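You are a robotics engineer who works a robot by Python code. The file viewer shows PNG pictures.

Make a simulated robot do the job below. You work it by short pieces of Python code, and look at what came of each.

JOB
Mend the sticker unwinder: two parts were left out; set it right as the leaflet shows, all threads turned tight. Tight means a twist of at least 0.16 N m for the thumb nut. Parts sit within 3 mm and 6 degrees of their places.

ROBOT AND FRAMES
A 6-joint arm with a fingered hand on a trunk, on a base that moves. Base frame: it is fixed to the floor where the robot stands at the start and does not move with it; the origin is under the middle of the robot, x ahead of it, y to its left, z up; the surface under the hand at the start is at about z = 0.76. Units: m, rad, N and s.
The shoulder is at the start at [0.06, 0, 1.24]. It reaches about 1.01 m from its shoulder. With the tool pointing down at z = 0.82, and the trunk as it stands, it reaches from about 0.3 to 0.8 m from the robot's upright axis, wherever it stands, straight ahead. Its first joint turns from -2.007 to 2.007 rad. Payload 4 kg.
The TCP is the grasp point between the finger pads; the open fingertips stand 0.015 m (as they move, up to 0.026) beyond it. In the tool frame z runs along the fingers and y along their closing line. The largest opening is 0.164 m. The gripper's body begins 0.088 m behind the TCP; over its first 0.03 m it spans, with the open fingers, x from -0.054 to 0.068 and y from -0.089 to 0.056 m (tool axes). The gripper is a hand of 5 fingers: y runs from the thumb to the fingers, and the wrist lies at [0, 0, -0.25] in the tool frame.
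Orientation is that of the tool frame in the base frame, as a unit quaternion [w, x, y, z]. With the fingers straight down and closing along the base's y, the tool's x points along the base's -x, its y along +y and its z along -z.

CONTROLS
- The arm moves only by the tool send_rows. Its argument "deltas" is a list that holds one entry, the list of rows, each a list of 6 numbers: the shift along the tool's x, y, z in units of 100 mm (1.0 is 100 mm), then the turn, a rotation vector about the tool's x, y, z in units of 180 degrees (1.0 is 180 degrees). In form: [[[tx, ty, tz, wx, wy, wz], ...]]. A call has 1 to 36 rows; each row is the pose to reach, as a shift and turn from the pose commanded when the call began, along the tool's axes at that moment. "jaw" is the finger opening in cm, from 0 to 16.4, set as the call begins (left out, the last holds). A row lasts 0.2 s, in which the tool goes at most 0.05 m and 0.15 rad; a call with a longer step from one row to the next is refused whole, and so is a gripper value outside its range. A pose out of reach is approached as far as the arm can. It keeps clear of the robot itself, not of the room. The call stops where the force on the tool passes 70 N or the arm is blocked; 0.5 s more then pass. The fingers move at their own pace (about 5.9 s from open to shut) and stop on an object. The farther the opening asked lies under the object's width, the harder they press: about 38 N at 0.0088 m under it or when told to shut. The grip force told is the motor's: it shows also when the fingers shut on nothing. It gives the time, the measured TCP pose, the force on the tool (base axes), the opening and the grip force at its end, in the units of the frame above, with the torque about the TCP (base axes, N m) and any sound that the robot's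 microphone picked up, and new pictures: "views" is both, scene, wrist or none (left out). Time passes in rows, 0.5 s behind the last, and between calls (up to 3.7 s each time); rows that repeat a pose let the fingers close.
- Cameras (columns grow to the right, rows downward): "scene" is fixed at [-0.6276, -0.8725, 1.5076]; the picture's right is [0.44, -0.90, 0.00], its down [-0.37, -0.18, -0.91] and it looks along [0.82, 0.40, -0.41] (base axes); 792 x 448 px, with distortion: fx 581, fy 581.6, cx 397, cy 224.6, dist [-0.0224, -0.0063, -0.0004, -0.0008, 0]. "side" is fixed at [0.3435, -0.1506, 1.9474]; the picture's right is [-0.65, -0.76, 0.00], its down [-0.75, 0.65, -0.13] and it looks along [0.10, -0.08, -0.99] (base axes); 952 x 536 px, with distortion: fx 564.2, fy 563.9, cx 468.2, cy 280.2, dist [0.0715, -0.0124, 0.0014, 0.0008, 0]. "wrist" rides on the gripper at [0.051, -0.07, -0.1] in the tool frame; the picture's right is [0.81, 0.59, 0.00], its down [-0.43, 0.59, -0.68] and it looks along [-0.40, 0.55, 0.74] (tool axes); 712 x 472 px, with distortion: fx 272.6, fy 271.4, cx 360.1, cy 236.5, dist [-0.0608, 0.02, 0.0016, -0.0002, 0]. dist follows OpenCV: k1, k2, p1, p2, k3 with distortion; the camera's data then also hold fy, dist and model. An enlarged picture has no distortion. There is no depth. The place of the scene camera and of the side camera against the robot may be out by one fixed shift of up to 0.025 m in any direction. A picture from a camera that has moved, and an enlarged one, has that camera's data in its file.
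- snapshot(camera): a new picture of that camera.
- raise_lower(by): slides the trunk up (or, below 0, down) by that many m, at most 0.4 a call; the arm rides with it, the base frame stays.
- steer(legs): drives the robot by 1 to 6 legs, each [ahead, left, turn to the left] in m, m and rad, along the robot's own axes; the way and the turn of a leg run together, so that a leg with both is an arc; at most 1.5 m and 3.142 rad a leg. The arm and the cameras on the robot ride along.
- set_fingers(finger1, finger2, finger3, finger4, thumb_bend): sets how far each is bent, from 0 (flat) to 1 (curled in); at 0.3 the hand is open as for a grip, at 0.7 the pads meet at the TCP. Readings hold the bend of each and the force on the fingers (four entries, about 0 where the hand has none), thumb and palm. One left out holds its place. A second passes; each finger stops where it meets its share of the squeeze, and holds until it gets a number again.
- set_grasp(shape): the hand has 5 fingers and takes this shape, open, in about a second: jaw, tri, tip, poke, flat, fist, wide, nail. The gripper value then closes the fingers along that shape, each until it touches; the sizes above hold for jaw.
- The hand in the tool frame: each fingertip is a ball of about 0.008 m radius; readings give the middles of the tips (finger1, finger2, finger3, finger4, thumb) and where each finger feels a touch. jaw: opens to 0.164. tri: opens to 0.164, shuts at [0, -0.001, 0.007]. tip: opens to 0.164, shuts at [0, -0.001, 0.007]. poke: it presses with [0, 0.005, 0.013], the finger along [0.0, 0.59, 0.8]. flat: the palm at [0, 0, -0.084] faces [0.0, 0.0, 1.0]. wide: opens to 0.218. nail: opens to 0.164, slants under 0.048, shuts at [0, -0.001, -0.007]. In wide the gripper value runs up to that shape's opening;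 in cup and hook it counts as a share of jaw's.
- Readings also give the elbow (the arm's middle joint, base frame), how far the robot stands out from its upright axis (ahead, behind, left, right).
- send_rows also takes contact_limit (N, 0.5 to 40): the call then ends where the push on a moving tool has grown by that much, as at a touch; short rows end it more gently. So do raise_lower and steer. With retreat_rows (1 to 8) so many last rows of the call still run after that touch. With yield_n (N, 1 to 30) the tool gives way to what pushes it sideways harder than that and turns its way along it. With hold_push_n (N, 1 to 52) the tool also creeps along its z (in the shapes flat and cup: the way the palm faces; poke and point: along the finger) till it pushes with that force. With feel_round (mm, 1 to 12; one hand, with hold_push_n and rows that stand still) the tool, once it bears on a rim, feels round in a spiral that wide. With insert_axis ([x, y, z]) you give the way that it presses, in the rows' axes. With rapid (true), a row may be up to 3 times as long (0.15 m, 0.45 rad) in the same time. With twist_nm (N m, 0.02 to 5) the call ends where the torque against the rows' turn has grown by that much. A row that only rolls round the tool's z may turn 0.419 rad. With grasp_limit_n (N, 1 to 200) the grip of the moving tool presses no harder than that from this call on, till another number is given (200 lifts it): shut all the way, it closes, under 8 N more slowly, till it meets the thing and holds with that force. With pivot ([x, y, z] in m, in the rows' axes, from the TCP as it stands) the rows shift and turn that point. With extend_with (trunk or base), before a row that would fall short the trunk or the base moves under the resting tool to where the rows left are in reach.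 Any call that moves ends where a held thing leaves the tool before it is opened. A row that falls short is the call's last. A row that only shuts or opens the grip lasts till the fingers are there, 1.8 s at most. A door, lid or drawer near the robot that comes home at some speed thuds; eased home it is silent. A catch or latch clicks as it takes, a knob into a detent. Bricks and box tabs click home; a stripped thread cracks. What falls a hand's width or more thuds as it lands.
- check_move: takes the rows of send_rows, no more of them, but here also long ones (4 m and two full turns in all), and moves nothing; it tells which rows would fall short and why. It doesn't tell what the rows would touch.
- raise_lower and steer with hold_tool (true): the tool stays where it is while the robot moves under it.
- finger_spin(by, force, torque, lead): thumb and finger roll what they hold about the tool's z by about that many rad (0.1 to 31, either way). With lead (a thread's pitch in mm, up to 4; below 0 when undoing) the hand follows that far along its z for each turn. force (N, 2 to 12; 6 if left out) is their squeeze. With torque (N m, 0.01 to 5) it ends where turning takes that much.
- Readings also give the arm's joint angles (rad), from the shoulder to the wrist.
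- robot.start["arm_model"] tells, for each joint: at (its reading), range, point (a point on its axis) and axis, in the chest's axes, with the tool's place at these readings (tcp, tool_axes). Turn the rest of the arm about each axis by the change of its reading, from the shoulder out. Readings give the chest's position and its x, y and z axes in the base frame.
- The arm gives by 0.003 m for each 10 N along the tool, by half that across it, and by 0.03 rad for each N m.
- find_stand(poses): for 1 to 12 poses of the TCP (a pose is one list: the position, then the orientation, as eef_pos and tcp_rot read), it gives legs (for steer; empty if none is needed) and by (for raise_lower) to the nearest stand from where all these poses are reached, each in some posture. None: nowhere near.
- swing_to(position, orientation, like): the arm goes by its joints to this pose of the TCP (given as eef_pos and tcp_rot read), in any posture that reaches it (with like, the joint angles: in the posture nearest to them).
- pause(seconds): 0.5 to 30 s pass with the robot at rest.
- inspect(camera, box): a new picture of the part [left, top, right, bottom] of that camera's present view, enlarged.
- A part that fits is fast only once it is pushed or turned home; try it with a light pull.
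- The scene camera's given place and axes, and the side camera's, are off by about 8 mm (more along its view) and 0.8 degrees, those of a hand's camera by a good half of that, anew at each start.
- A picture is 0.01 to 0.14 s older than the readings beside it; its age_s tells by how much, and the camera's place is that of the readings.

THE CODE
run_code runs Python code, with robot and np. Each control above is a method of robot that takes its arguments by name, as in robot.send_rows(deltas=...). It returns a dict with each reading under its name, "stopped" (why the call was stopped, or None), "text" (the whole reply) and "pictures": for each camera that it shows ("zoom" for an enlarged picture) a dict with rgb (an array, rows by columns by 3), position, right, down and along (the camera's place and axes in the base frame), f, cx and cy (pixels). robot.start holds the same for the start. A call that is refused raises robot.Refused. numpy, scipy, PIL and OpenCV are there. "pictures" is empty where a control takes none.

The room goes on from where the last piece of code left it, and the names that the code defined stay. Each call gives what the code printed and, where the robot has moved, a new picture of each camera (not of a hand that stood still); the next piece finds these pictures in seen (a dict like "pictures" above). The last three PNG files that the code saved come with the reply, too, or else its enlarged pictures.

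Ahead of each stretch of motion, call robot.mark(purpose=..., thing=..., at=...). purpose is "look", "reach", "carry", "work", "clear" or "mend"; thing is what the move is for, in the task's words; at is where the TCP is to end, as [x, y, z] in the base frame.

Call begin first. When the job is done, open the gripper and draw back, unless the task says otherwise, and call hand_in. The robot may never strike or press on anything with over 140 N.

Request:
begin()

```text
The code runs in /workdir/runs/start0.
time_s: 0.0
eef_pos: [0.4946, 0.1585, 1.1031]
tcp_rot: [-0.001, -0.001, 1.0, -0.001]
ft_force: [-0.7, 0.2, -0.1]
wrist_torque: [0.01, -0.01, -0.01]
width: 0.1638
gripper_force: 0.0
shape: jaw
bend: [0.3, 0.3, 0.3, 0.3, 0.3]
finger forces: [0.1, 0.1, 0.0, 0.0, 0.1, 0.1]
fingertips: [[0.0844, -0.0276, 0.0069], [0.0526, 0.0733, 0.0066], [-0.0536, 0.0729, 0.007], [-0.0853, -0.0272, 0.0069], [-0.0001, -0.0894, 0.0073]]
joint angles: [-0.349, 0.232, 0.0, 2.005, 0.0, 0.904, -1.223]
elbow: [0.172, 0.041, 1.5733]
trunk travel left (down, up): [-0.768, 0.222]
robot x, y, heading: [-0.0006, 0.0055, 0.002]
stands out: [0.591, 0.308, 0.308, 0.308]
chest position: [0.0012, 0.0018, 1.2399]
chest axes: [[1.0, 0.0, -0.0011], [0.0, 1.0, -0.0013], [0.0011, 0.0013, 1.0]]
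at 0 s; pictures: scene, wrist, side
```

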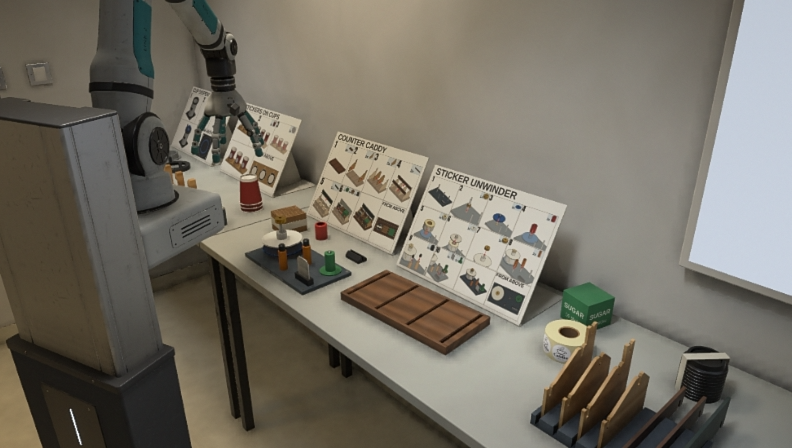

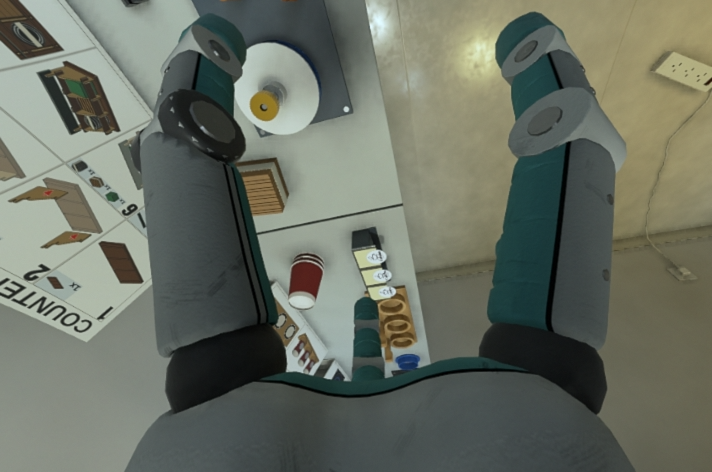

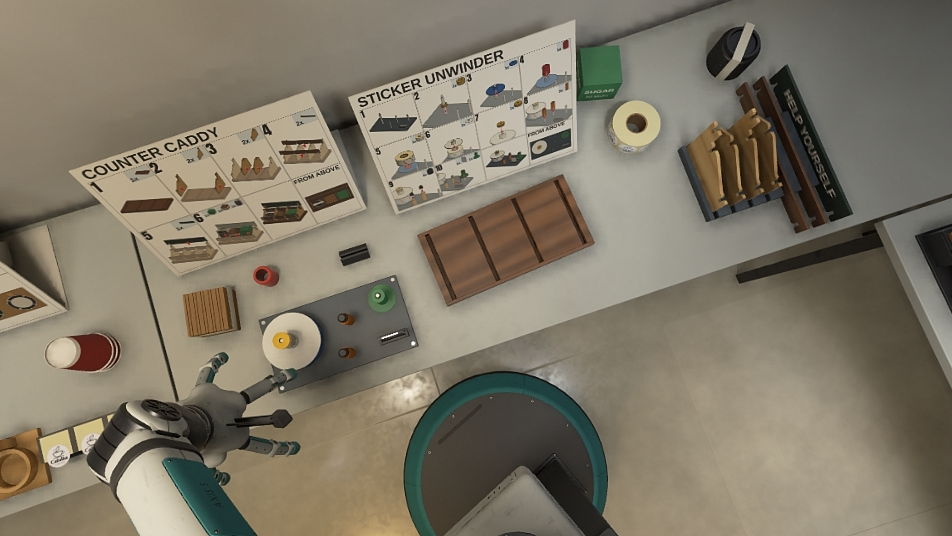

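```python
from PIL import Image
def save(p,name): Image.fromarray(p['rgb']).save(name)
r=robot.inspect(camera='scene',box=[390,155,575,330]); p=r['pictures']['zoom']; print(p['rgb'].shape); save(p,'a.png')
r=robot.inspect(camera='side',box=[345,15,590,220]); save(r['pictures']['zoom'],'b.png')
r=robot.inspect(camera='scene',box=[235,195,375,300]); save(r['pictures']['zoom'],'c.png')
print(robot.start.keys()); print(robot.start['arm_model'])
```

```text
(447, 792, 3)
dict_keys(['stopped', 'text', 'time_s', 'eef_pos', 'tcp_rot', 'ft_force', 'wrist_torque', 'width', 'gripper_force', 'shape', 'bend', 'finger forces', 'fingertips', 'joint angles', 'elbow', 'trunk travel left (down, up)', 'robot x, y, heading', 'stands out', 'chest position', 'chest axes', 'pictures', 'arm_model'])
{'at': [-0.34819, 0.23248, 0.0, 2.00503, 0.00017, 0.90391, -1.2226], 'range': [[-1.95477, 1.95477], [-0.31416, 2.70526], [0.0, 0.0], [0.03491, 2.56563], [-2.86234, 2.86234], [-1.41372, 1.41372], [-3.00197, 3.00197]], 'point': [[0.0588, -0.0015, -0.0996], [0.0587, -0.0017, 0.0004], [0.0815, 0.0065, 0.1034], [0.1704, 0.0386, 0.3349], [0.2886, 0.0816, 0.2857], [0.4919, 0.1555, 0.116], [0.4919, 0.1556, 0.046]], 'axis': [[0.0011, 0.0013, -1.0], [-0.3413, 0.94, 0.0009], [0.0, 0.0, 0.0], [-0.3413, 0.94, 0.0009], [0.7393, 0.269, -0.6173], [-0.3411, 0.94, 0.0011], [0.0012, 0.0016, -1.0]], 'slides': [False, False, False, False, False, False, False], 'tcp': [0.4922, 0.1559, -0.134], 'tool_axes': [[-1.0, 0.0001, -0.0012], [0.0001, 1.0, 0.0016], [0.0012, 0.0016, -1.0]]}
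at 0 s; pictures: a.png, b.png, c.png
```

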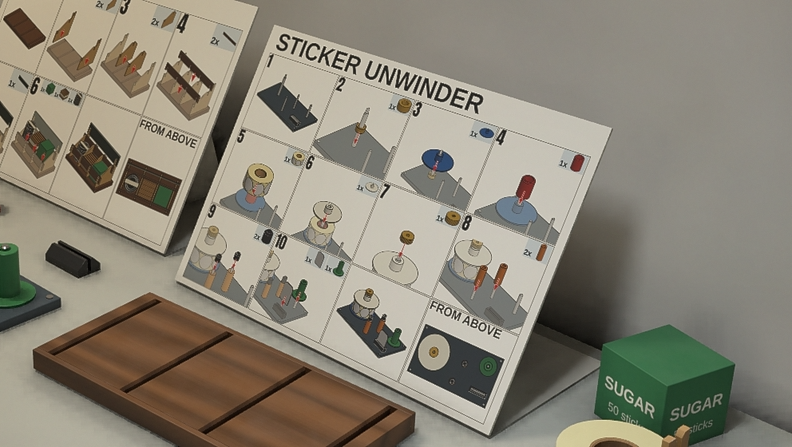

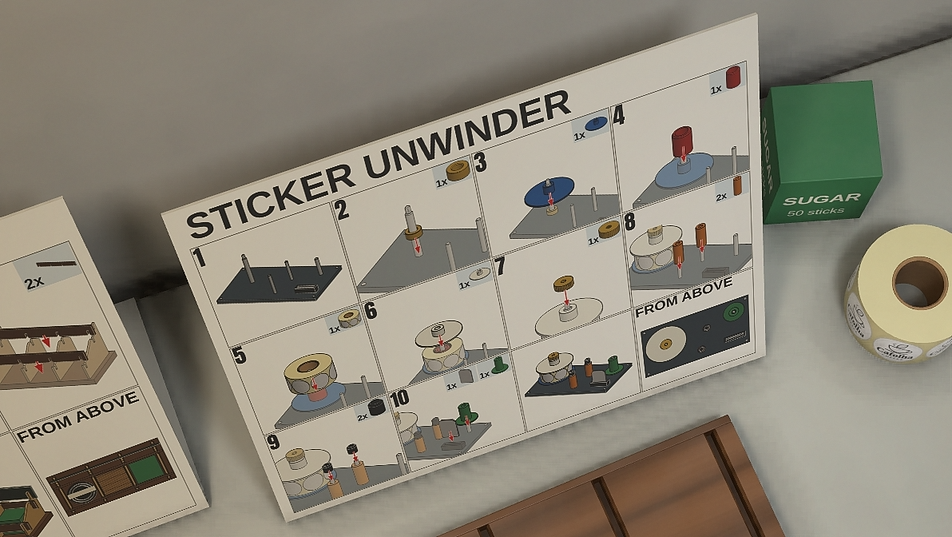

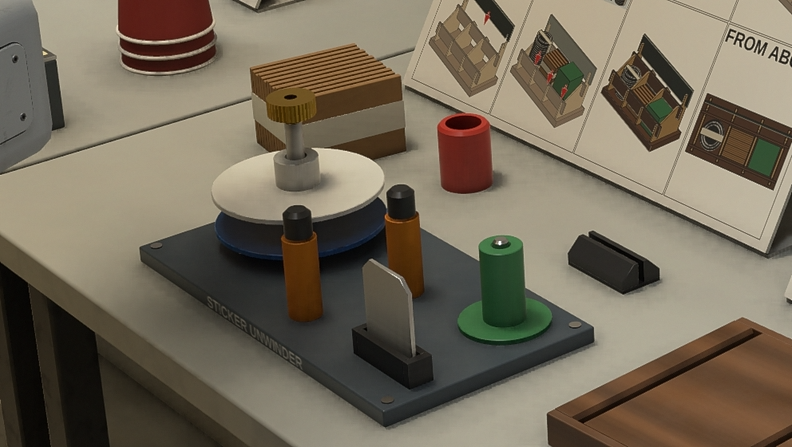

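```python
def zoom(cam,box,name):
    r=robot.inspect(camera=cam,box=box); p=r['pictures']['zoom']; save(p,name); return p
zoom('scene',[420,170,500,235],'a.png')
zoom('scene',[480,185,565,250],'b.png')
zoom('scene',[405,208,485,260],'c.png')
```

```text
at 0 s; pictures: a.png, b.png, c.png
```

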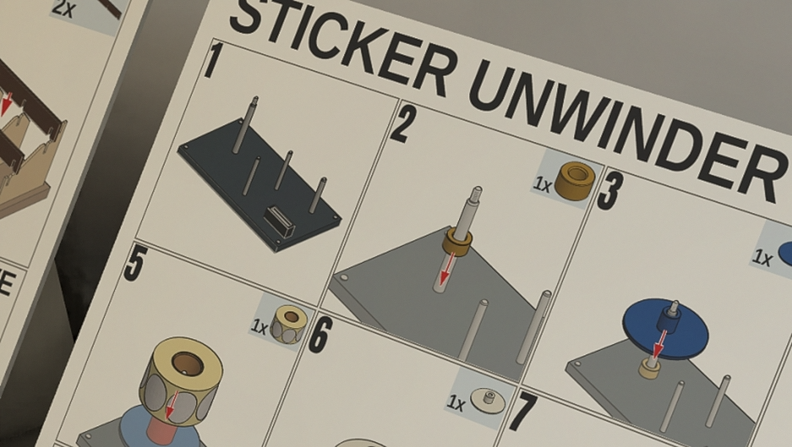

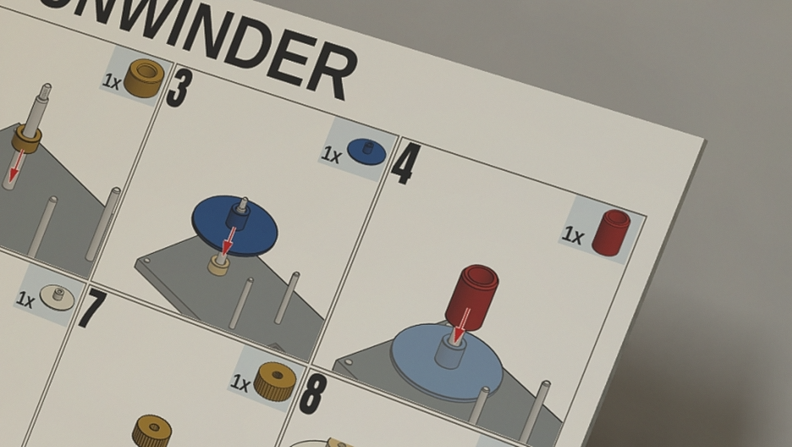

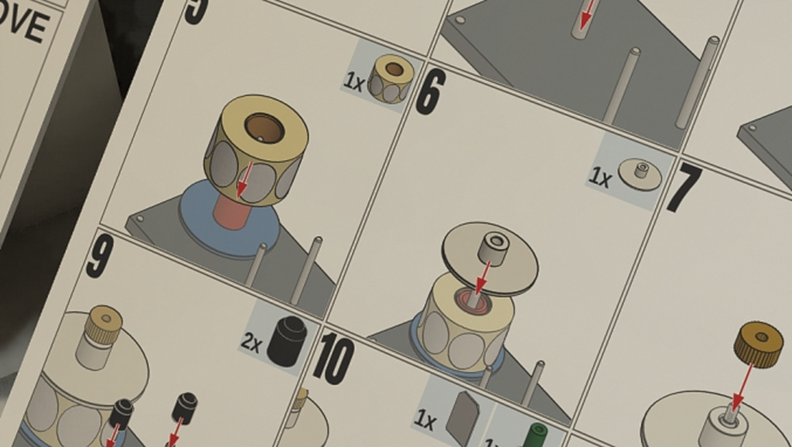

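```python
zoom('scene',[465,228,550,285],'a.png')
zoom('scene',[395,238,470,290],'b.png')
zoom('scene',[452,262,540,322],'c.png')
```

```text
at 0 s; pictures: a.png, b.png, c.png
```

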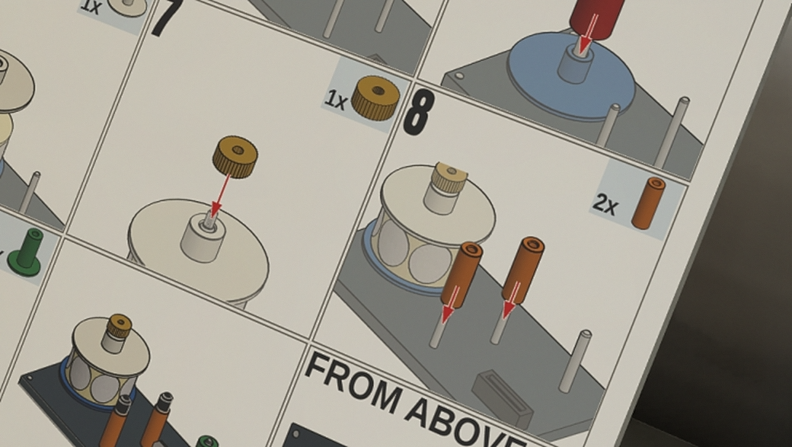

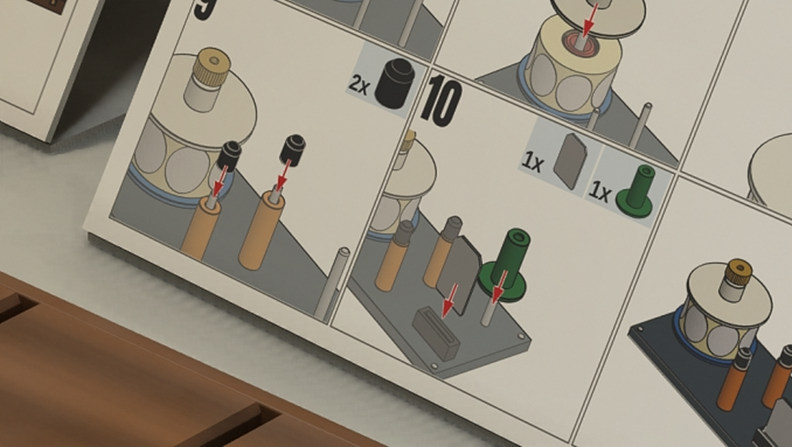

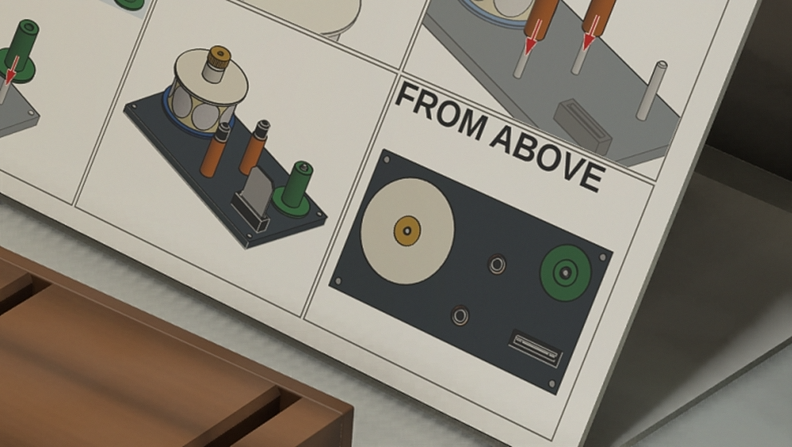

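```python
Z={}
Z['sc_unw']=zoom('scene',[245,205,325,265],'a.png')
Z['si_unw']=zoom('side',[240,255,425,395],'b.png')
Z['sc_roll']=zoom('scene',[525,305,605,370],'c.png')
for k in Z: print(k,{a:b for a,b in Z[k].items() if a!='rgb'})
for k,p in robot.start['pictures'].items(): print(k,{a:b for a,b in p.items() if a!='rgb'})
```

```text
sc_unw {'position': array([-0.6276, -0.8725,  1.5076]), 'right': array([ 0.4397, -0.8981,  0.    ]), 'down': array([-0.3662, -0.1793, -0.9131]), 'along': array([ 0.8201,  0.4015, -0.4077]), 'f': 4327.0, 'cx': 1230.9, 'cy': 145.7, 'age_s': 0.114}
si_unw {'position': array([ 0.3435, -0.1506,  1.9474]), 'right': array([-0.6515, -0.7586,  0.    ]), 'down': array([-0.7523,  0.6461, -0.1291]), 'along': array([ 0.0979, -0.0841, -0.9916]), 'f': 2169.0, 'cx': 992.8, 'cy': 96.9, 'age_s': 0.114}
sc_roll {'position': array([-0.6276, -0.8725,  1.5076]), 'right': array([ 0.4397, -0.8981,  0.    ]), 'down': array([-0.3662, -0.1793, -0.9131]), 'along': array([ 0.8201,  0.4015, -0.4077]), 'f': 3961.1, 'cx': -754.7, 'cy': -549.0, 'age_s': 0.114}
scene {'position': array([-0.6276, -0.8725,  1.5076]), 'right': array([ 0.4397, -0.8981,  0.    ]), 'down': array([-0.3662, -0.1793, -0.9131]), 'along': array([ 0.8201,  0.4015, -0.4077]), 'f': 581.0, 'cx': 397.0, 'cy': 224.6, 'fy': 581.6, 'dist': array([-0.0224, -0.0063, -0.0004, -0.0008,  0.    ]), 'model': 'radial', 'age_s': 0.114}
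wrist {'position': array([0.4444, 0.0887, 1.2037]), 'right': array([-0.8088,  0.5881,  0.0012]), 'down': array([0.4339, 0.5954, 0.6762]), 'along': array([ 0.397 ,  0.5474, -0.7368]), 'f': 272.6, 'cx': 360.1, 'cy': 236.5, 'fy': 271.4, 'dist': array([-0.0608,  0.02  ,  0.0016, -0.0002,  0.    ]), 'model': 'radial', 'age_s': 0.129}
side {'position': array([ 0.3435, -0.1506,  1.9474]), 'right': array([-0.6515, -0.7586,  0.    ]), 'down': array([-0.7523,  0.6461, -0.1291]), 'along': array([ 0.0979, -0.0841, -0.9916]), 'f': 564.2, 'cx': 468.2, 'cy': 280.2, 'fy': 563.9, 'dist': array([ 0.0715, -0.0124,  0.0014,  0.0008,  0.    ]), 'model': 'radial', 'age_s': 0.114}
at 0 s; pictures: a.png, b.png, c.png
```

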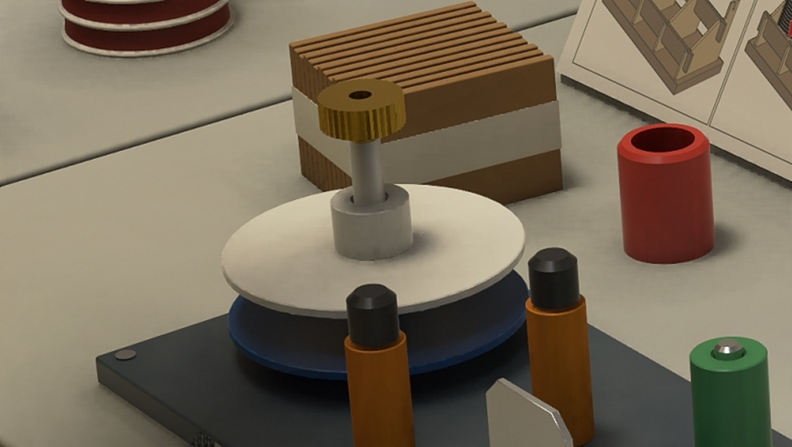

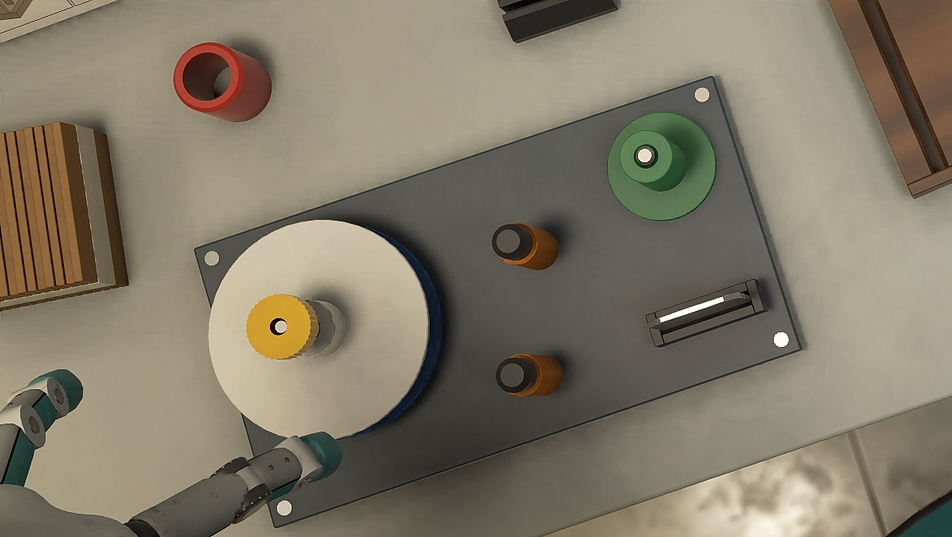

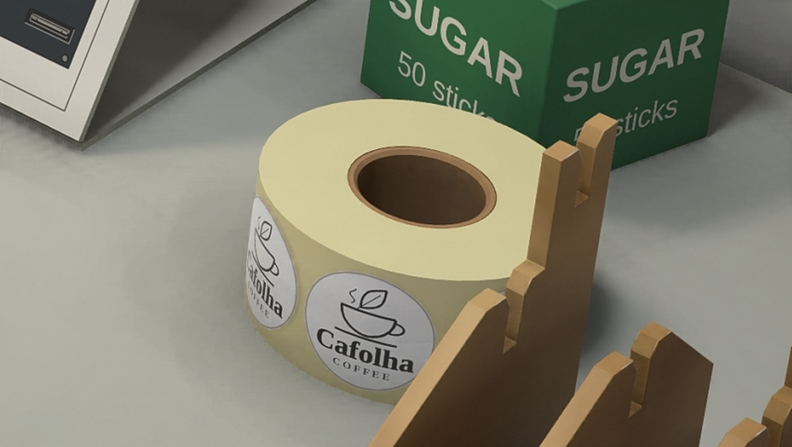

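```python
Z['si_roll']=zoom('side',[560,70,720,170],'a.png')
Z['si_nut']=zoom('side',[235,310,340,375],'b.png')
Z['wr0']=zoom('wrist',[200,20,380,150],'c.png')
```

```text
at 0 s; pictures: a.png, b.png, c.png
```

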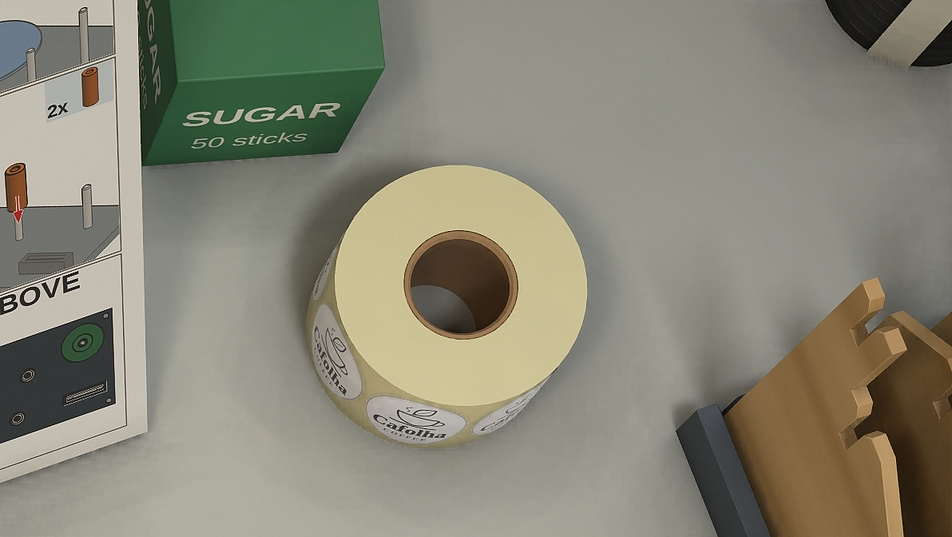

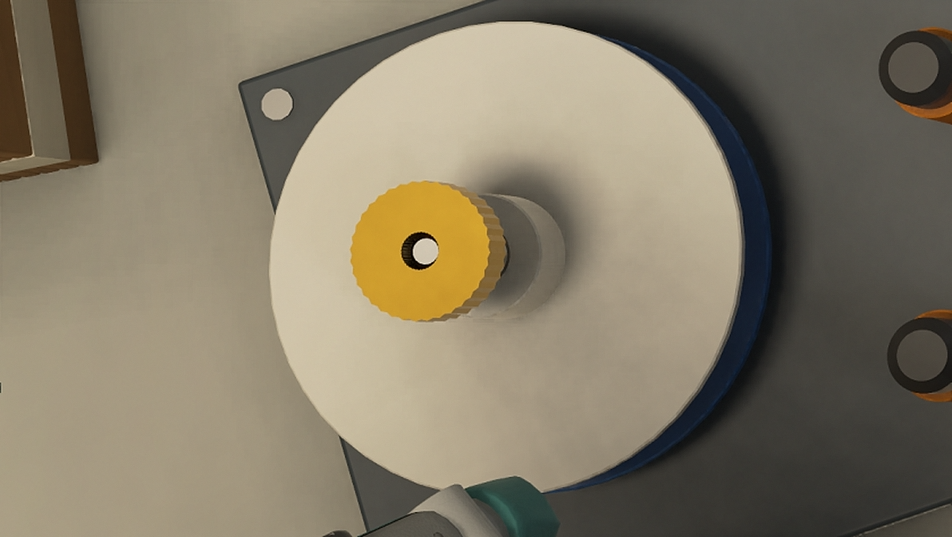

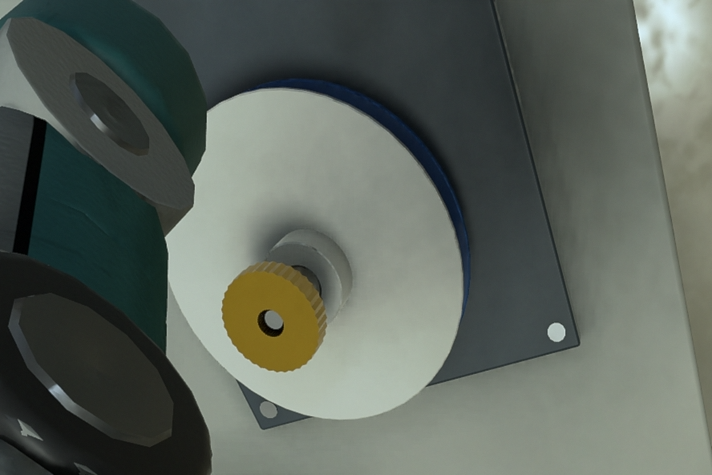

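```python
import cv2
from scipy.spatial.transform import Rotation as Rot
from scipy.optimize import least_squares
np.set_printoptions(precision=4,suppress=True,linewidth=150)
def camR(p): return np.array([p['right'],p['down'],p['along']],float)
def ray(p,u,v):
    if 'dist' in p and p.get('dist') is not None:
        K=np.array([[p['f'],0,p['cx']],[0,p.get('fy',p['f']),p['cy']],[0,0,1]])
        x,y=cv2.undistortPoints(np.array([[[u,v]]],float),K,np.array(p['dist'],float))[0,0]
    else: x,y=(u-p['cx'])/p['f'],(v-p['cy'])/p['f']
    d=camR(p).T@np.array([x,y,1]); return np.array(p['position'],float),d/np.linalg.norm(d)
def proj(p,X):
    X=np.atleast_2d(np.array(X,float)); c=(X-np.array(p['position']))@camR(p).T
    if 'dist' in p and p.get('dist') is not None:
        K=np.array([[p['f'],0,p['cx']],[0,p.get('fy',p['f']),p['cy']],[0,0,1]])
        return cv2.projectPoints(c,np.zeros(3),np.zeros(3),K,np.array(p['dist'],float))[0][:,0]
    return np.c_[p['cx']+p['f']*c[:,0]/c[:,2],p['cy']+p['f']*c[:,1]/c[:,2]]
def tri(obs):
    A=np.zeros((3,3));b=np.zeros(3);R=[]
    for p,u,v in obs:
        o,d=ray(p,u,v);M=np.eye(3)-np.outer(d,d);A+=M;b+=M@o;R.append((o,M))
    X=np.linalg.solve(A,b);return X,[round(float(np.linalg.norm(M@(X-o))),4) for o,M in R]
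def onz(p,u,v,z):
    o,d=ray(p,u,v);return o+d*(z-o[2])/d[2]
print('nut',tri([(Z['sc_unw'],360,95),(Z['si_nut'],420,251)]))
print('nut',tri([(Z['sc_unw'],360,95),(Z['wr0'],271,322)]))
print('nut',tri([(Z['si_nut'],420,251),(Z['wr0'],271,322)]))
print('nut',tri([(Z['sc_unw'],360,95),(Z['si_nut'],420,251),(Z['wr0'],271,322)]))
print('screw near left',tri([(Z['sc_unw'],125,355),(Z['si_unw'],284,508)]),tri([(Z['sc_unw'],125,355),(Z['si_unw'],284,508),(Z['wr0'],556,332)]))
print('red top',tri([(Z['sc_unw'],663,138),(Z['si_unw'],206,77)]))
print('roll top',tri([(Z['sc_roll'],422,187),(Z['si_roll'],461,284)]))
S=robot.start
def Rq(q): return Rot.from_quat([q[1],q[2],q[3],q[0]])
tips=Rq(S['tcp_rot']).apply(np.array(S['fingertips']))+np.array(S['eef_pos'])
print(tips)
Z['sc_hand']=zoom('scene',[170,85,290,175],'a.png')
Z['si_hand']=zoom('side',[170,340,330,500],'b.png')
for k,n in (('sc_hand','a.png'),('si_hand','b.png')):
    im=Z[k]['rgb'].copy()
    for t,(u,v) in zip(tips,proj(Z[k],tips)):
        rr=Z[k]['f']*0.008/np.dot(t-Z[k]['position'],Z[k]['along'])
        cv2.circle(im,(int(round(u)),int(round(v))),int(rr),(255,0,0),1)
    print(proj(Z[k],tips))
    Image.fromarray(im).save(n)
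```

```text
nut (array([0.6   , 0.1047, 0.8448]), [0.0019, 0.0019])
nut (array([0.6049, 0.1047, 0.8435]), [0.0013, 0.0013])
nut (array([0.5946, 0.102 , 0.8668]), [0.0011, 0.0011])
nut (array([0.6018, 0.1046, 0.8452]), [0.0012, 0.0034, 0.0032])
screw near left (array([0.5449, 0.188 , 0.7391]), [0.0022, 0.0022]) (array([0.546 , 0.1896, 0.7382]), [0.0027, 0.0023, 0.0017])
red top (array([0.7486, 0.0671, 0.7745]), [0.0019, 0.0019])
roll top (array([ 0.4818, -0.7443,  0.7813]), [0.0009, 0.0009])
[[0.4102 0.1307 1.0964]
 [0.4418 0.2317 1.0965]
 [0.548  0.2315 1.0958]
 [0.5799 0.1315 1.0961]
 [0.4949 0.0691 1.096 ]]
[[325.2472 319.2742]
 [217.0727 278.5477]
 [358.3845 231.5893]
 [541.7997 238.5461]
 [534.1637 292.3962]]
[[609.2352 360.7779]
 [378.5129 461.2271]
 [230.4538 268.4083]
 [368.7011  60.7108]
 [599.9887 115.709 ]]
at 0 s; pictures: a.png, b.png
```

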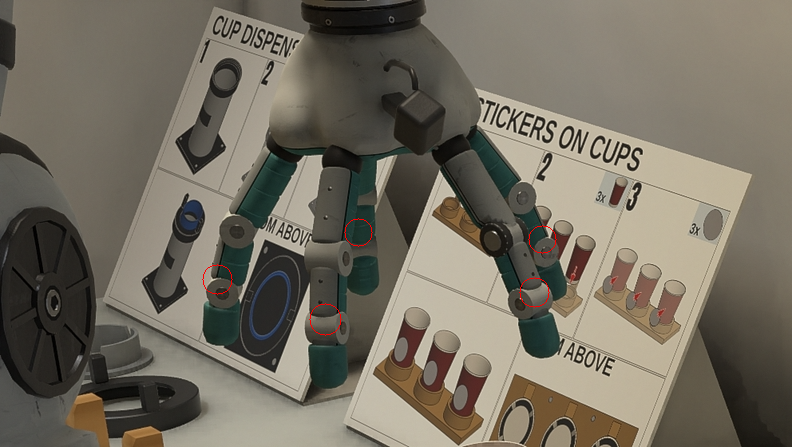

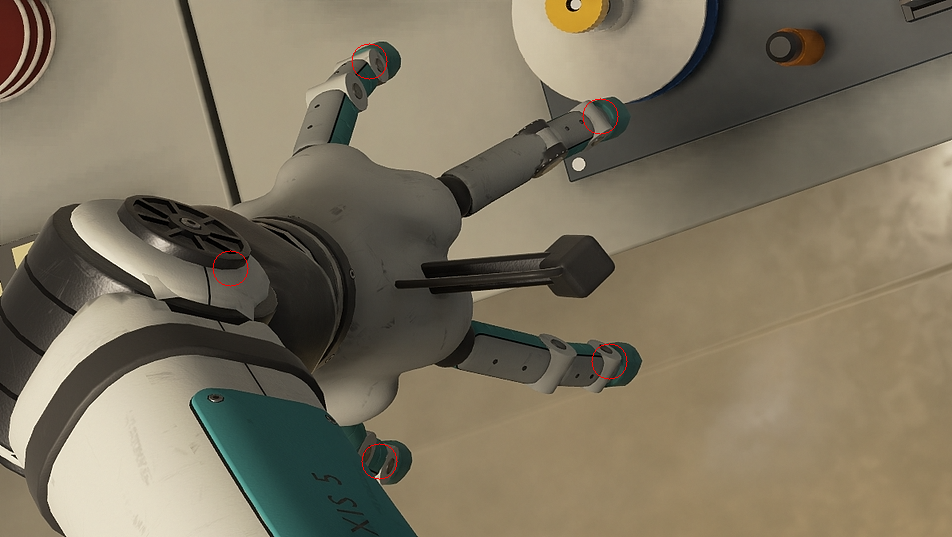

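```python
Z['sc_tips']=zoom('scene',[180,120,280,172],'a.png')
Z['si_tips1']=zoom('side',[190,345,320,405],'b.png')
Z['si_tips2']=zoom('side',[190,430,320,495],'c.png')
for k in Z: print(k,Z[k]['f'])
```

```text
sc_unw 4327.0
si_unw 2169.0
sc_roll 3961.1
si_roll 3041.6
si_nut 4662.7
wr0 920.5
sc_hand 2874.3
si_hand 1916.6
sc_tips 4575.4
si_tips1 4237.6
si_tips2 4240.3
at 0 s; pictures: a.png, b.png, c.png
```

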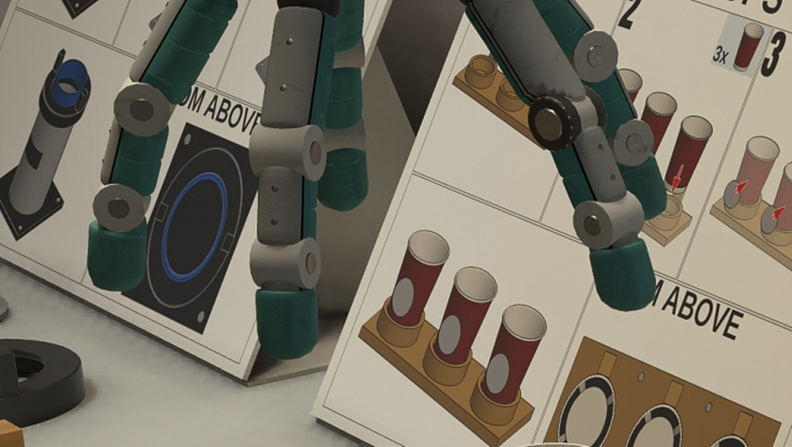

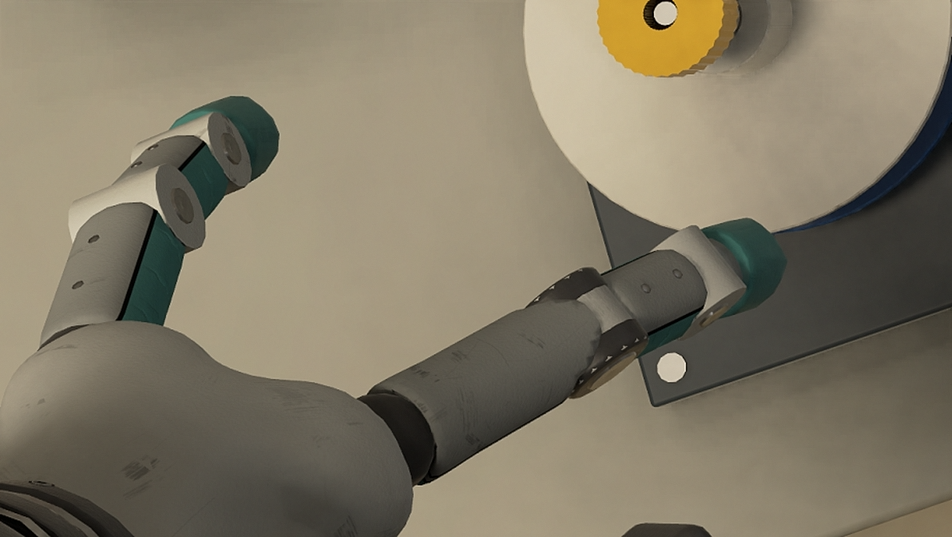

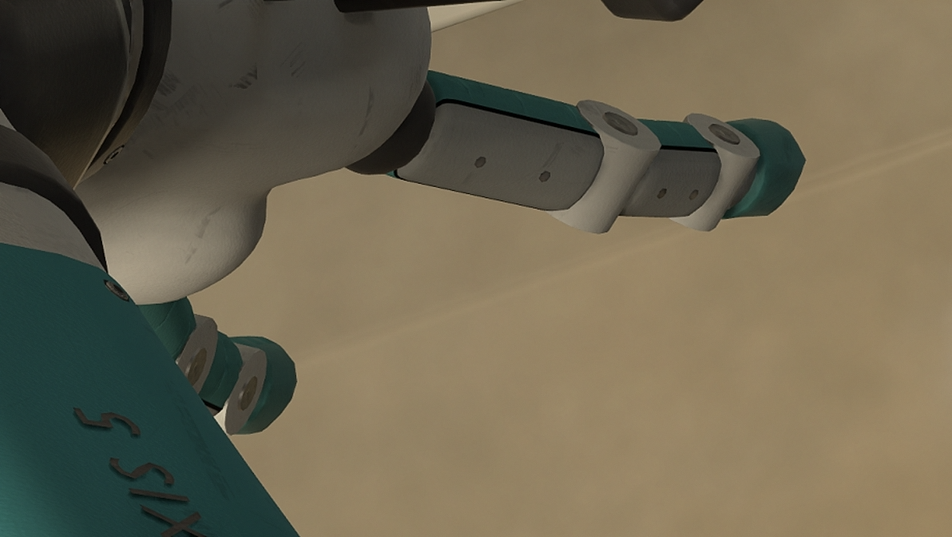

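```python
Z['sc_unw2']=zoom('scene',[275,240,375,300],'a.png')
Z['sc_tray']=zoom('scene',[335,262,500,360],'b.png')
Z['si_tray']=zoom('side',[405,165,610,315],'c.png')
```

```text
at 0 s; pictures: a.png, b.png, c.png
```

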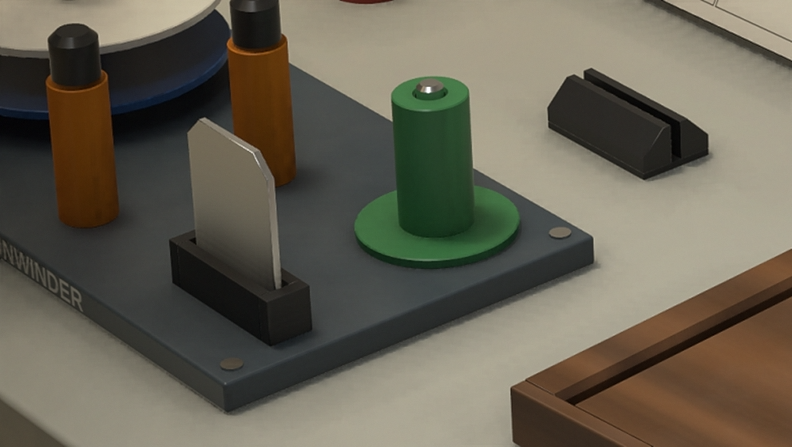

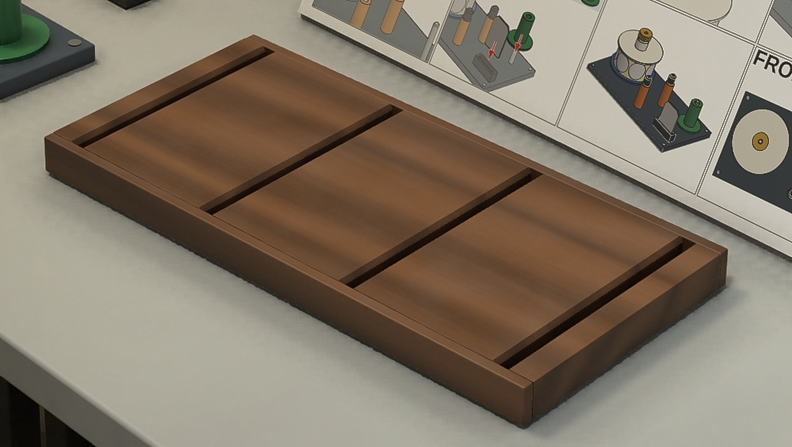

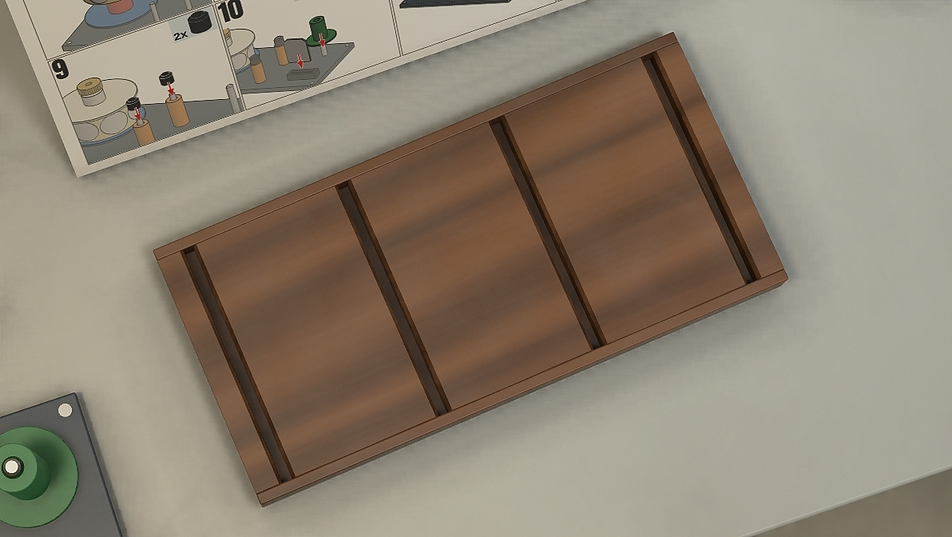

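```python
CAM={k:('scene' if k.startswith('sc') else 'side' if k.startswith('si') else 'wrist') for k in Z}
def camof(k): return 'scene' if k.startswith('sc') else 'side' if k.startswith('si') else 'wrist'
OBS={
'nut0':[('sc_unw',360,95),('si_nut',420,251),('wr0',271,322)],
'sNL':[('sc_unw',125,355),('si_unw',284,508),('wr0',556,332),('si_tips1',672,368)],
'sFL':[('si_unw',212,258.5),('si_nut',277,104),('wr0',268,409)],
'sNR':[('sc_unw2',231.5,364),('si_unw',781,339.5)],
'sFR':[('sc_unw2',560,233),('si_unw',702,95)],
'gpin':[('sc_unw2',429,83),('si_unw',644,155.5)],
'red0':[('sc_unw',663,138),('si_unw',206,77)],
'roll0':[('sc_roll',422,187),('si_roll',461,284)],
'tFL':[('sc_tray',253,35),('si_tray',153,251)],
'tNL':[('sc_tray',45,137),('si_tray',257,494)],
'tNR':[('sc_tray',525,387),('si_tray',788,278)],
'tFR':[('sc_tray',727,250),('si_tray',673,32)],
'cap1':[('sc_unw',371,291),('si_unw',510,375)],
'cap2':[('sc_unw',553,254),('si_unw',506,241)],
}
KNOWN=[('sc_tips',287,330,tips[0]),('sc_tips',116,266,tips[1]),('sc_tips',344,186,tips[2]),('sc_tips',641,195,tips[3]),('sc_tips',626,283,tips[4]),
('si_tips1',235,140,tips[3]),('si_tips1',742,263,tips[4]),('si_tips2',758,167,tips[0]),('si_tips2',252,383,tips[1])]
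KNOWN=[k+(0.0015,) for k in KNOWN]
LEVEL=[['sNL','sFL','sNR','sFR'],['tFL','tNL','tNR','tFR']]
COR={c:np.zeros(6) for c in('scene','side','wrist')}
def cor(p,cam,C=None):
    c=(C or COR)[cam]; q=dict(p); R=camR(p)
    R2=Rot.from_rotvec(c[3:]).as_matrix().T@R
    q['right'],q['down'],q['along']=R2
    q['position']=np.array(p['position'])+(R.T@c[:3] if cam=='wrist' else c[:3])
    return q
def ZC(k): return cor(Z[k],camof(k))
PT={}
def bundle(verbose=True):
    global COR,PT,COV
    names=[n for n in OBS if len(OBS[n])>1]
    X0=[tri([(Z[k],u,v) for k,u,v in OBS[n]])[0] for n in names]
    def unpack(x):
        C={'scene':x[3:9].copy(),'side':x[9:15].copy(),'wrist':x[15:21].copy()}
        C['scene'][:3]+=x[:3];C['side'][:3]+=x[:3]
        return C,dict(zip(names,x[21:].reshape(-1,3)))
    def res(x,lab=None):
        C,P=unpack(x);r=[]
        r+=list(x[:3]/0.015)
        for i,(sp,sr) in zip((3,9,15),((0.006,0.009),(0.006,0.009),(0.003,0.005))):
            r+=list(x[i:i+3]/sp)+list(x[i+3:i+6]/sr)
        cache={}
        def e(k,u,v,X,s,n):
            if k not in cache: cache[k]=cor(Z[k],camof(k),C)
            p=cache[k];d=np.dot(X-p['position'],p['along'])
            ee=(proj(p,X)[0]-[u,v])*d/p['f']
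            if lab is not None: lab.append((n,k,ee*1000))
            return list(ee/s)
        for n in names:
            for k,u,v in OBS[n]: r+=e(k,u,v,P[n],0.0005,n)
        for k,u,v,X,s in KNOWN: r+=e(k,u,v,X,s,'known')
        for g in LEVEL:
            z=np.array([P[n][2] for n in g]); r+=list((z-z.mean())/0.0003)
        return np.array(r)
    s=least_squares(res,np.r_[np.zeros(21),np.ravel(X0)])
    COR,PT=unpack(s.x);COV=np.linalg.inv(s.jac.T@s.jac);sd=np.sqrt(np.diag(COV))
    lab=[];res(s.x,lab)
    if verbose:
        print('cost',s.cost,COR,'wrist sd',sd[15:21])
        for i,n in enumerate(names): print(n,PT[n],sd[21+3*i:24+3*i])
        for l in lab:
            if np.abs(l[2]).max()>0.9: print('  res',l)
bundle()
def ortho(p,z,x0,x1,y0,y1,s=0.001):
    xs=np.arange(x1,x0,-s);ys=np.arange(y1,y0,-s)
    G=np.stack(np.meshgrid(xs,ys,indexing='ij'),-1);X=np.c_[G.reshape(-1,2),np.full(G.shape[0]*G.shape[1],z)]
    uv=proj(p,X).reshape(G.shape).astype(np.float32)
    im=cv2.remap(p['rgb'],uv[...,0],uv[...,1],cv2.INTER_CUBIC)
    for x in np.arange(np.ceil(x0*10)/10,x1,0.1):
        r=int(round((x1-x)/s));cv2.line(im,(0,r),(im.shape[1],r),(0,255,255),1);cv2.putText(im,'%.1f'%x,(2,r-2),0,0.4,(255,0,0))
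    for y in np.arange(np.ceil(y0*10)/10,y1,0.1):
        c=int(round((y1-y)/s));cv2.line(im,(c,0),(c,im.shape[0]),(0,255,255),1);cv2.putText(im,'%.1f'%y,(c+2,12),0,0.4,(255,0,0))
    return im
Z['si0']=S['pictures']['side'];Z['sc0']=S['pictures']['scene']
Image.fromarray(ortho(ZC('si0'),0.76,0.05,1.0,-1.05,0.5,0.00125)).save('a.png')
```

```text
cost 27.55154632895125 {'scene': array([ 0.0149,  0.0075,  0.0046,  0.0091, -0.0045,  0.0046]), 'side': array([ 0.0039,  0.0004,  0.0055, -0.0019, -0.0002,  0.0008]), 'wrist': array([-0.0023,  0.0031, -0.0017,  0.0009,  0.0001,  0.0006])} wrist sd [0.0017 0.0017 0.002  0.0038 0.0037 0.004 ]
nut0 [0.5952 0.1018 0.8768] [0.0015 0.0011 0.0017]
sNL [0.5415 0.1837 0.7733] [0.0015 0.0014 0.0021]
sFL [0.672  0.1307 0.7732] [0.002  0.0014 0.0021]
sNR [ 0.4369 -0.0759  0.7731] [0.0015 0.0014 0.0021]
sFR [ 0.5672 -0.1287  0.7731] [0.0019 0.0015 0.0021]
gpin [ 0.5517 -0.0865  0.8312] [0.0016 0.0014 0.0019]
red0 [0.74   0.0648 0.8093] [0.0023 0.0015 0.0023]
roll0 [ 0.4809 -0.7309  0.8065] [0.0033 0.004  0.0025]
tFL [ 0.6046 -0.2284  0.7825] [0.0021 0.0019 0.0022]
tNL [ 0.4536 -0.1803  0.7822] [0.0017 0.0017 0.0022]
tNR [ 0.3488 -0.5016  0.7826] [0.0026 0.003  0.0022]
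tFR [ 0.5036 -0.55    0.7824] [0.0028 0.0032 0.0022]
cap1 [0.5072 0.035  0.8462] [0.0013 0.0011 0.0018]
cap2 [ 0.5611 -0.0063  0.8464] [0.0015 0.0012 0.0018]
  res ('tNL', 'sc_tray', array([ 1.8332, -0.912 ]))
  res ('tNL', 'si_tray', array([-0.1455,  1.9403]))
  res ('known', 'sc_tips', array([ 1.1945, -0.3136]))
  res ('known', 'sc_tips', array([-0.9509,  0.1145]))
  res ('known', 'si_tips1', array([-0.0735,  1.035 ]))
at 0 s; pictures: a.png
```

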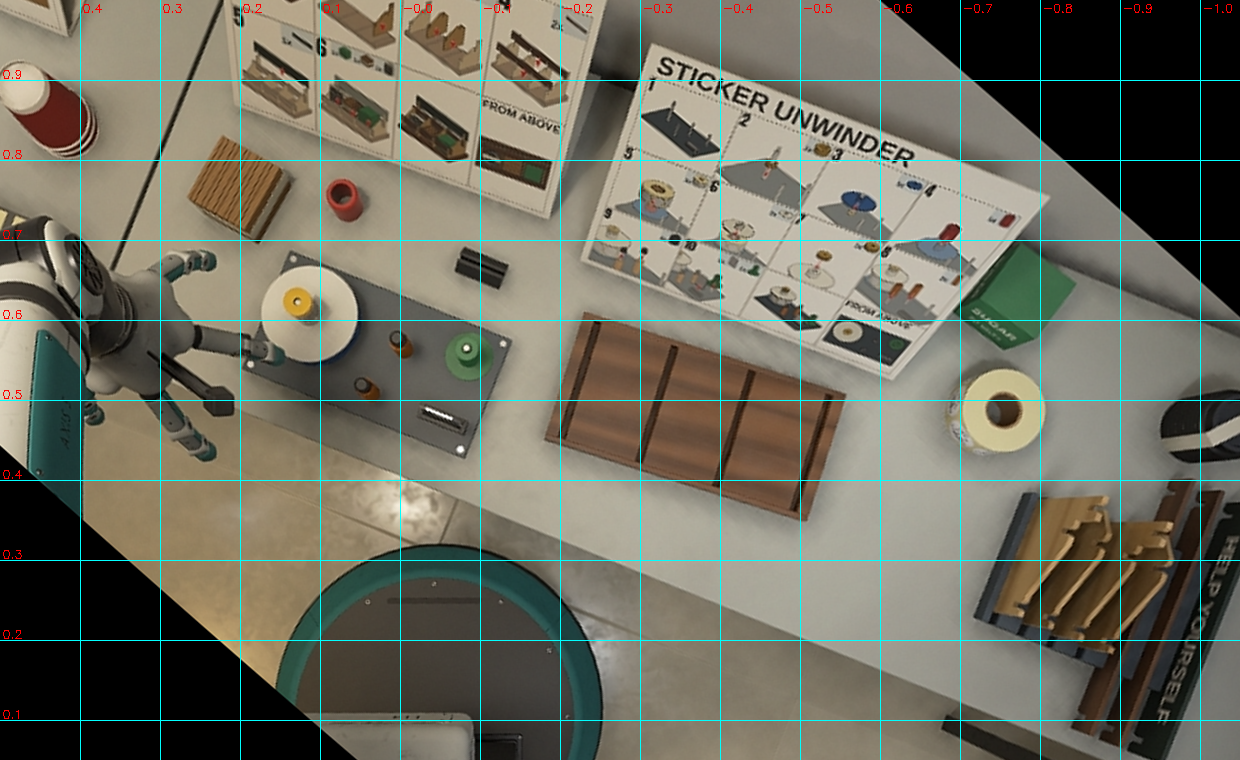

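```python
OBS['tNL']=[('sc_tray',45,137),('si_tray',262,505)]
bundle(False)
print('platform corner',tri([(ZC('sc0'),221,194),(ZC('si0'),523,467)]))
def circ(c,r,n=120,a0=0,a1=2*np.pi):
    a=np.linspace(a0,a1,n);return np.c_[c[0]+r*np.cos(a),c[1]+r*np.sin(a),np.full(n,c[2])]
def rad(k,c,pts): return [round(float(np.linalg.norm(onz(ZC(k),u,v,c[2])-c)),4) for u,v in pts]
print('nut r',rad('si_nut',PT['nut0'],[(351,251),(489,251),(420,181),(420,321)]),'hole',rad('si_nut',PT['nut0'],[(402,251),(420,233)]))
print('red r',rad('si_unw',PT['red0'],[(174,80),(207,43)]),'hole',rad('si_unw',PT['red0'],[(182,77),(206,53),(230,77),(206,101)]))
print('roll r',rad('si_roll',PT['roll0'],[(335,284),(588,288),(461,165),(461,406)]),'hole',rad('si_roll',PT['roll0'],[(411,284),(511,286),(404,284)]))
def zon(k,u,v,xy):
    o,d=ray(ZC(k),u,v);t=np.dot(np.array(xy[:2])-o[:2],d[:2])/np.dot(d[:2],d[:2]);X=o+t*d;return round(X[2],4),round(float(np.linalg.norm(X[:2]-xy[:2])),4)
P=PT['nut0']
for n,u,v in [('nut top L',316,97),('nut bot L',319,127),('shaft L',352,170),('shaft R',384,170),('hub top L',331,200),('hub top R',410,196),('hub bot L',334,247),('hub bot R',414,243),('disc L',221,256),('disc R',525,236),('blue L',228,322),('blue R',530,302)]: print(n,zon('sc_unw',u,v,P))
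for n,u,v in [('red L',619,180),('red R',712,180),('red bot L',624,247),('red bot R',714,243)]: print(n,zon('sc_unw',u,v,PT['red0']))
print(zon('sc_roll',245,310,PT['roll0']))
print(PT)
q=[0,0,1,0]
print(robot.find_stand(poses=[[0.595,0.102,0.87]+q,[0.74,0.065,0.79]+q,[0.481,-0.731,0.785]+q,[0.481,-0.731,0.98]+q,[0.595,0.102,0.98]+q]))
zoom('side',[425,85,485,130],'a.png');zoom('side',[475,110,535,150],'b.png');Z['sc_post']=zoom('scene',[255,210,310,260],'c.png')
```

```text
platform corner (array([ 0.1738, -0.1026,  1.1241]), [0.0042, 0.0042])
nut r [0.0161, 0.0157, 0.0163, 0.0158] hole [0.0044, 0.0044]
red r [0.0172, 0.0181] hole [0.0129, 0.0127, 0.0128, 0.0132]
roll r [0.0497, 0.0501, 0.0496, 0.0501] hole [0.0197, 0.0198, 0.0224]
nut top L (np.float64(0.8768), 0.0164)
nut bot L (np.float64(0.8644), 0.0163)
shaft L (np.float64(0.8454), 0.0055)
shaft R (np.float64(0.8443), 0.0065)
hub top L (np.float64(0.8338), 0.0143)
hub top R (np.float64(0.8325), 0.0154)
hub bot L (np.float64(0.8139), 0.0148)
hub bot R (np.float64(0.8126), 0.0155)
disc L (np.float64(0.8153), 0.0573)
disc R (np.float64(0.8122), 0.0579)
blue L (np.float64(0.7872), 0.0573)
blue R (np.float64(0.7838), 0.058)
red L (np.float64(0.7906), 0.0187)
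red R (np.float64(0.7881), 0.0193)
red bot L (np.float64(0.7601), 0.0184)
red bot R (np.float64(0.7595), 0.0187)
(np.float64(0.7503), 0.0488)
{'nut0': array([0.597 , 0.1016, 0.8759]), 'sNL': array([0.5435, 0.1834, 0.7719]), 'sFL': array([0.6746, 0.1305, 0.7719]), 'sNR': array([ 0.4387, -0.0767,  0.7719]), 'sFR': array([ 0.5698, -0.1296,  0.7719]), 'gpin': array([ 0.5536, -0.0873,  0.8307]), 'red0': array([0.7431, 0.0646, 0.8081]), 'roll0': array([ 0.4838, -0.7336,  0.807 ]), 'tFL': array([ 0.6069, -0.2298,  0.7827]), 'tNL': array([ 0.4505, -0.1814,  0.7828]), 'tNR': array([ 0.3507, -0.5034,  0.7828]), 'tFR': array([ 0.5063, -0.5521,  0.7827]), 'cap1': array([0.5087, 0.0345, 0.8454]), 'cap2': array([ 0.563 , -0.0068,  0.8457])}
{'stopped': None, 'text': 'legs: [[0.225, -0.225, 0.0]]\nby: 0.0', 'legs': [[0.225, -0.225, 0.0]], 'by': 0.0, 'pictures': {}}
at 0 s; pictures: scene, wrist, side, a.png, b.png, c.png
```

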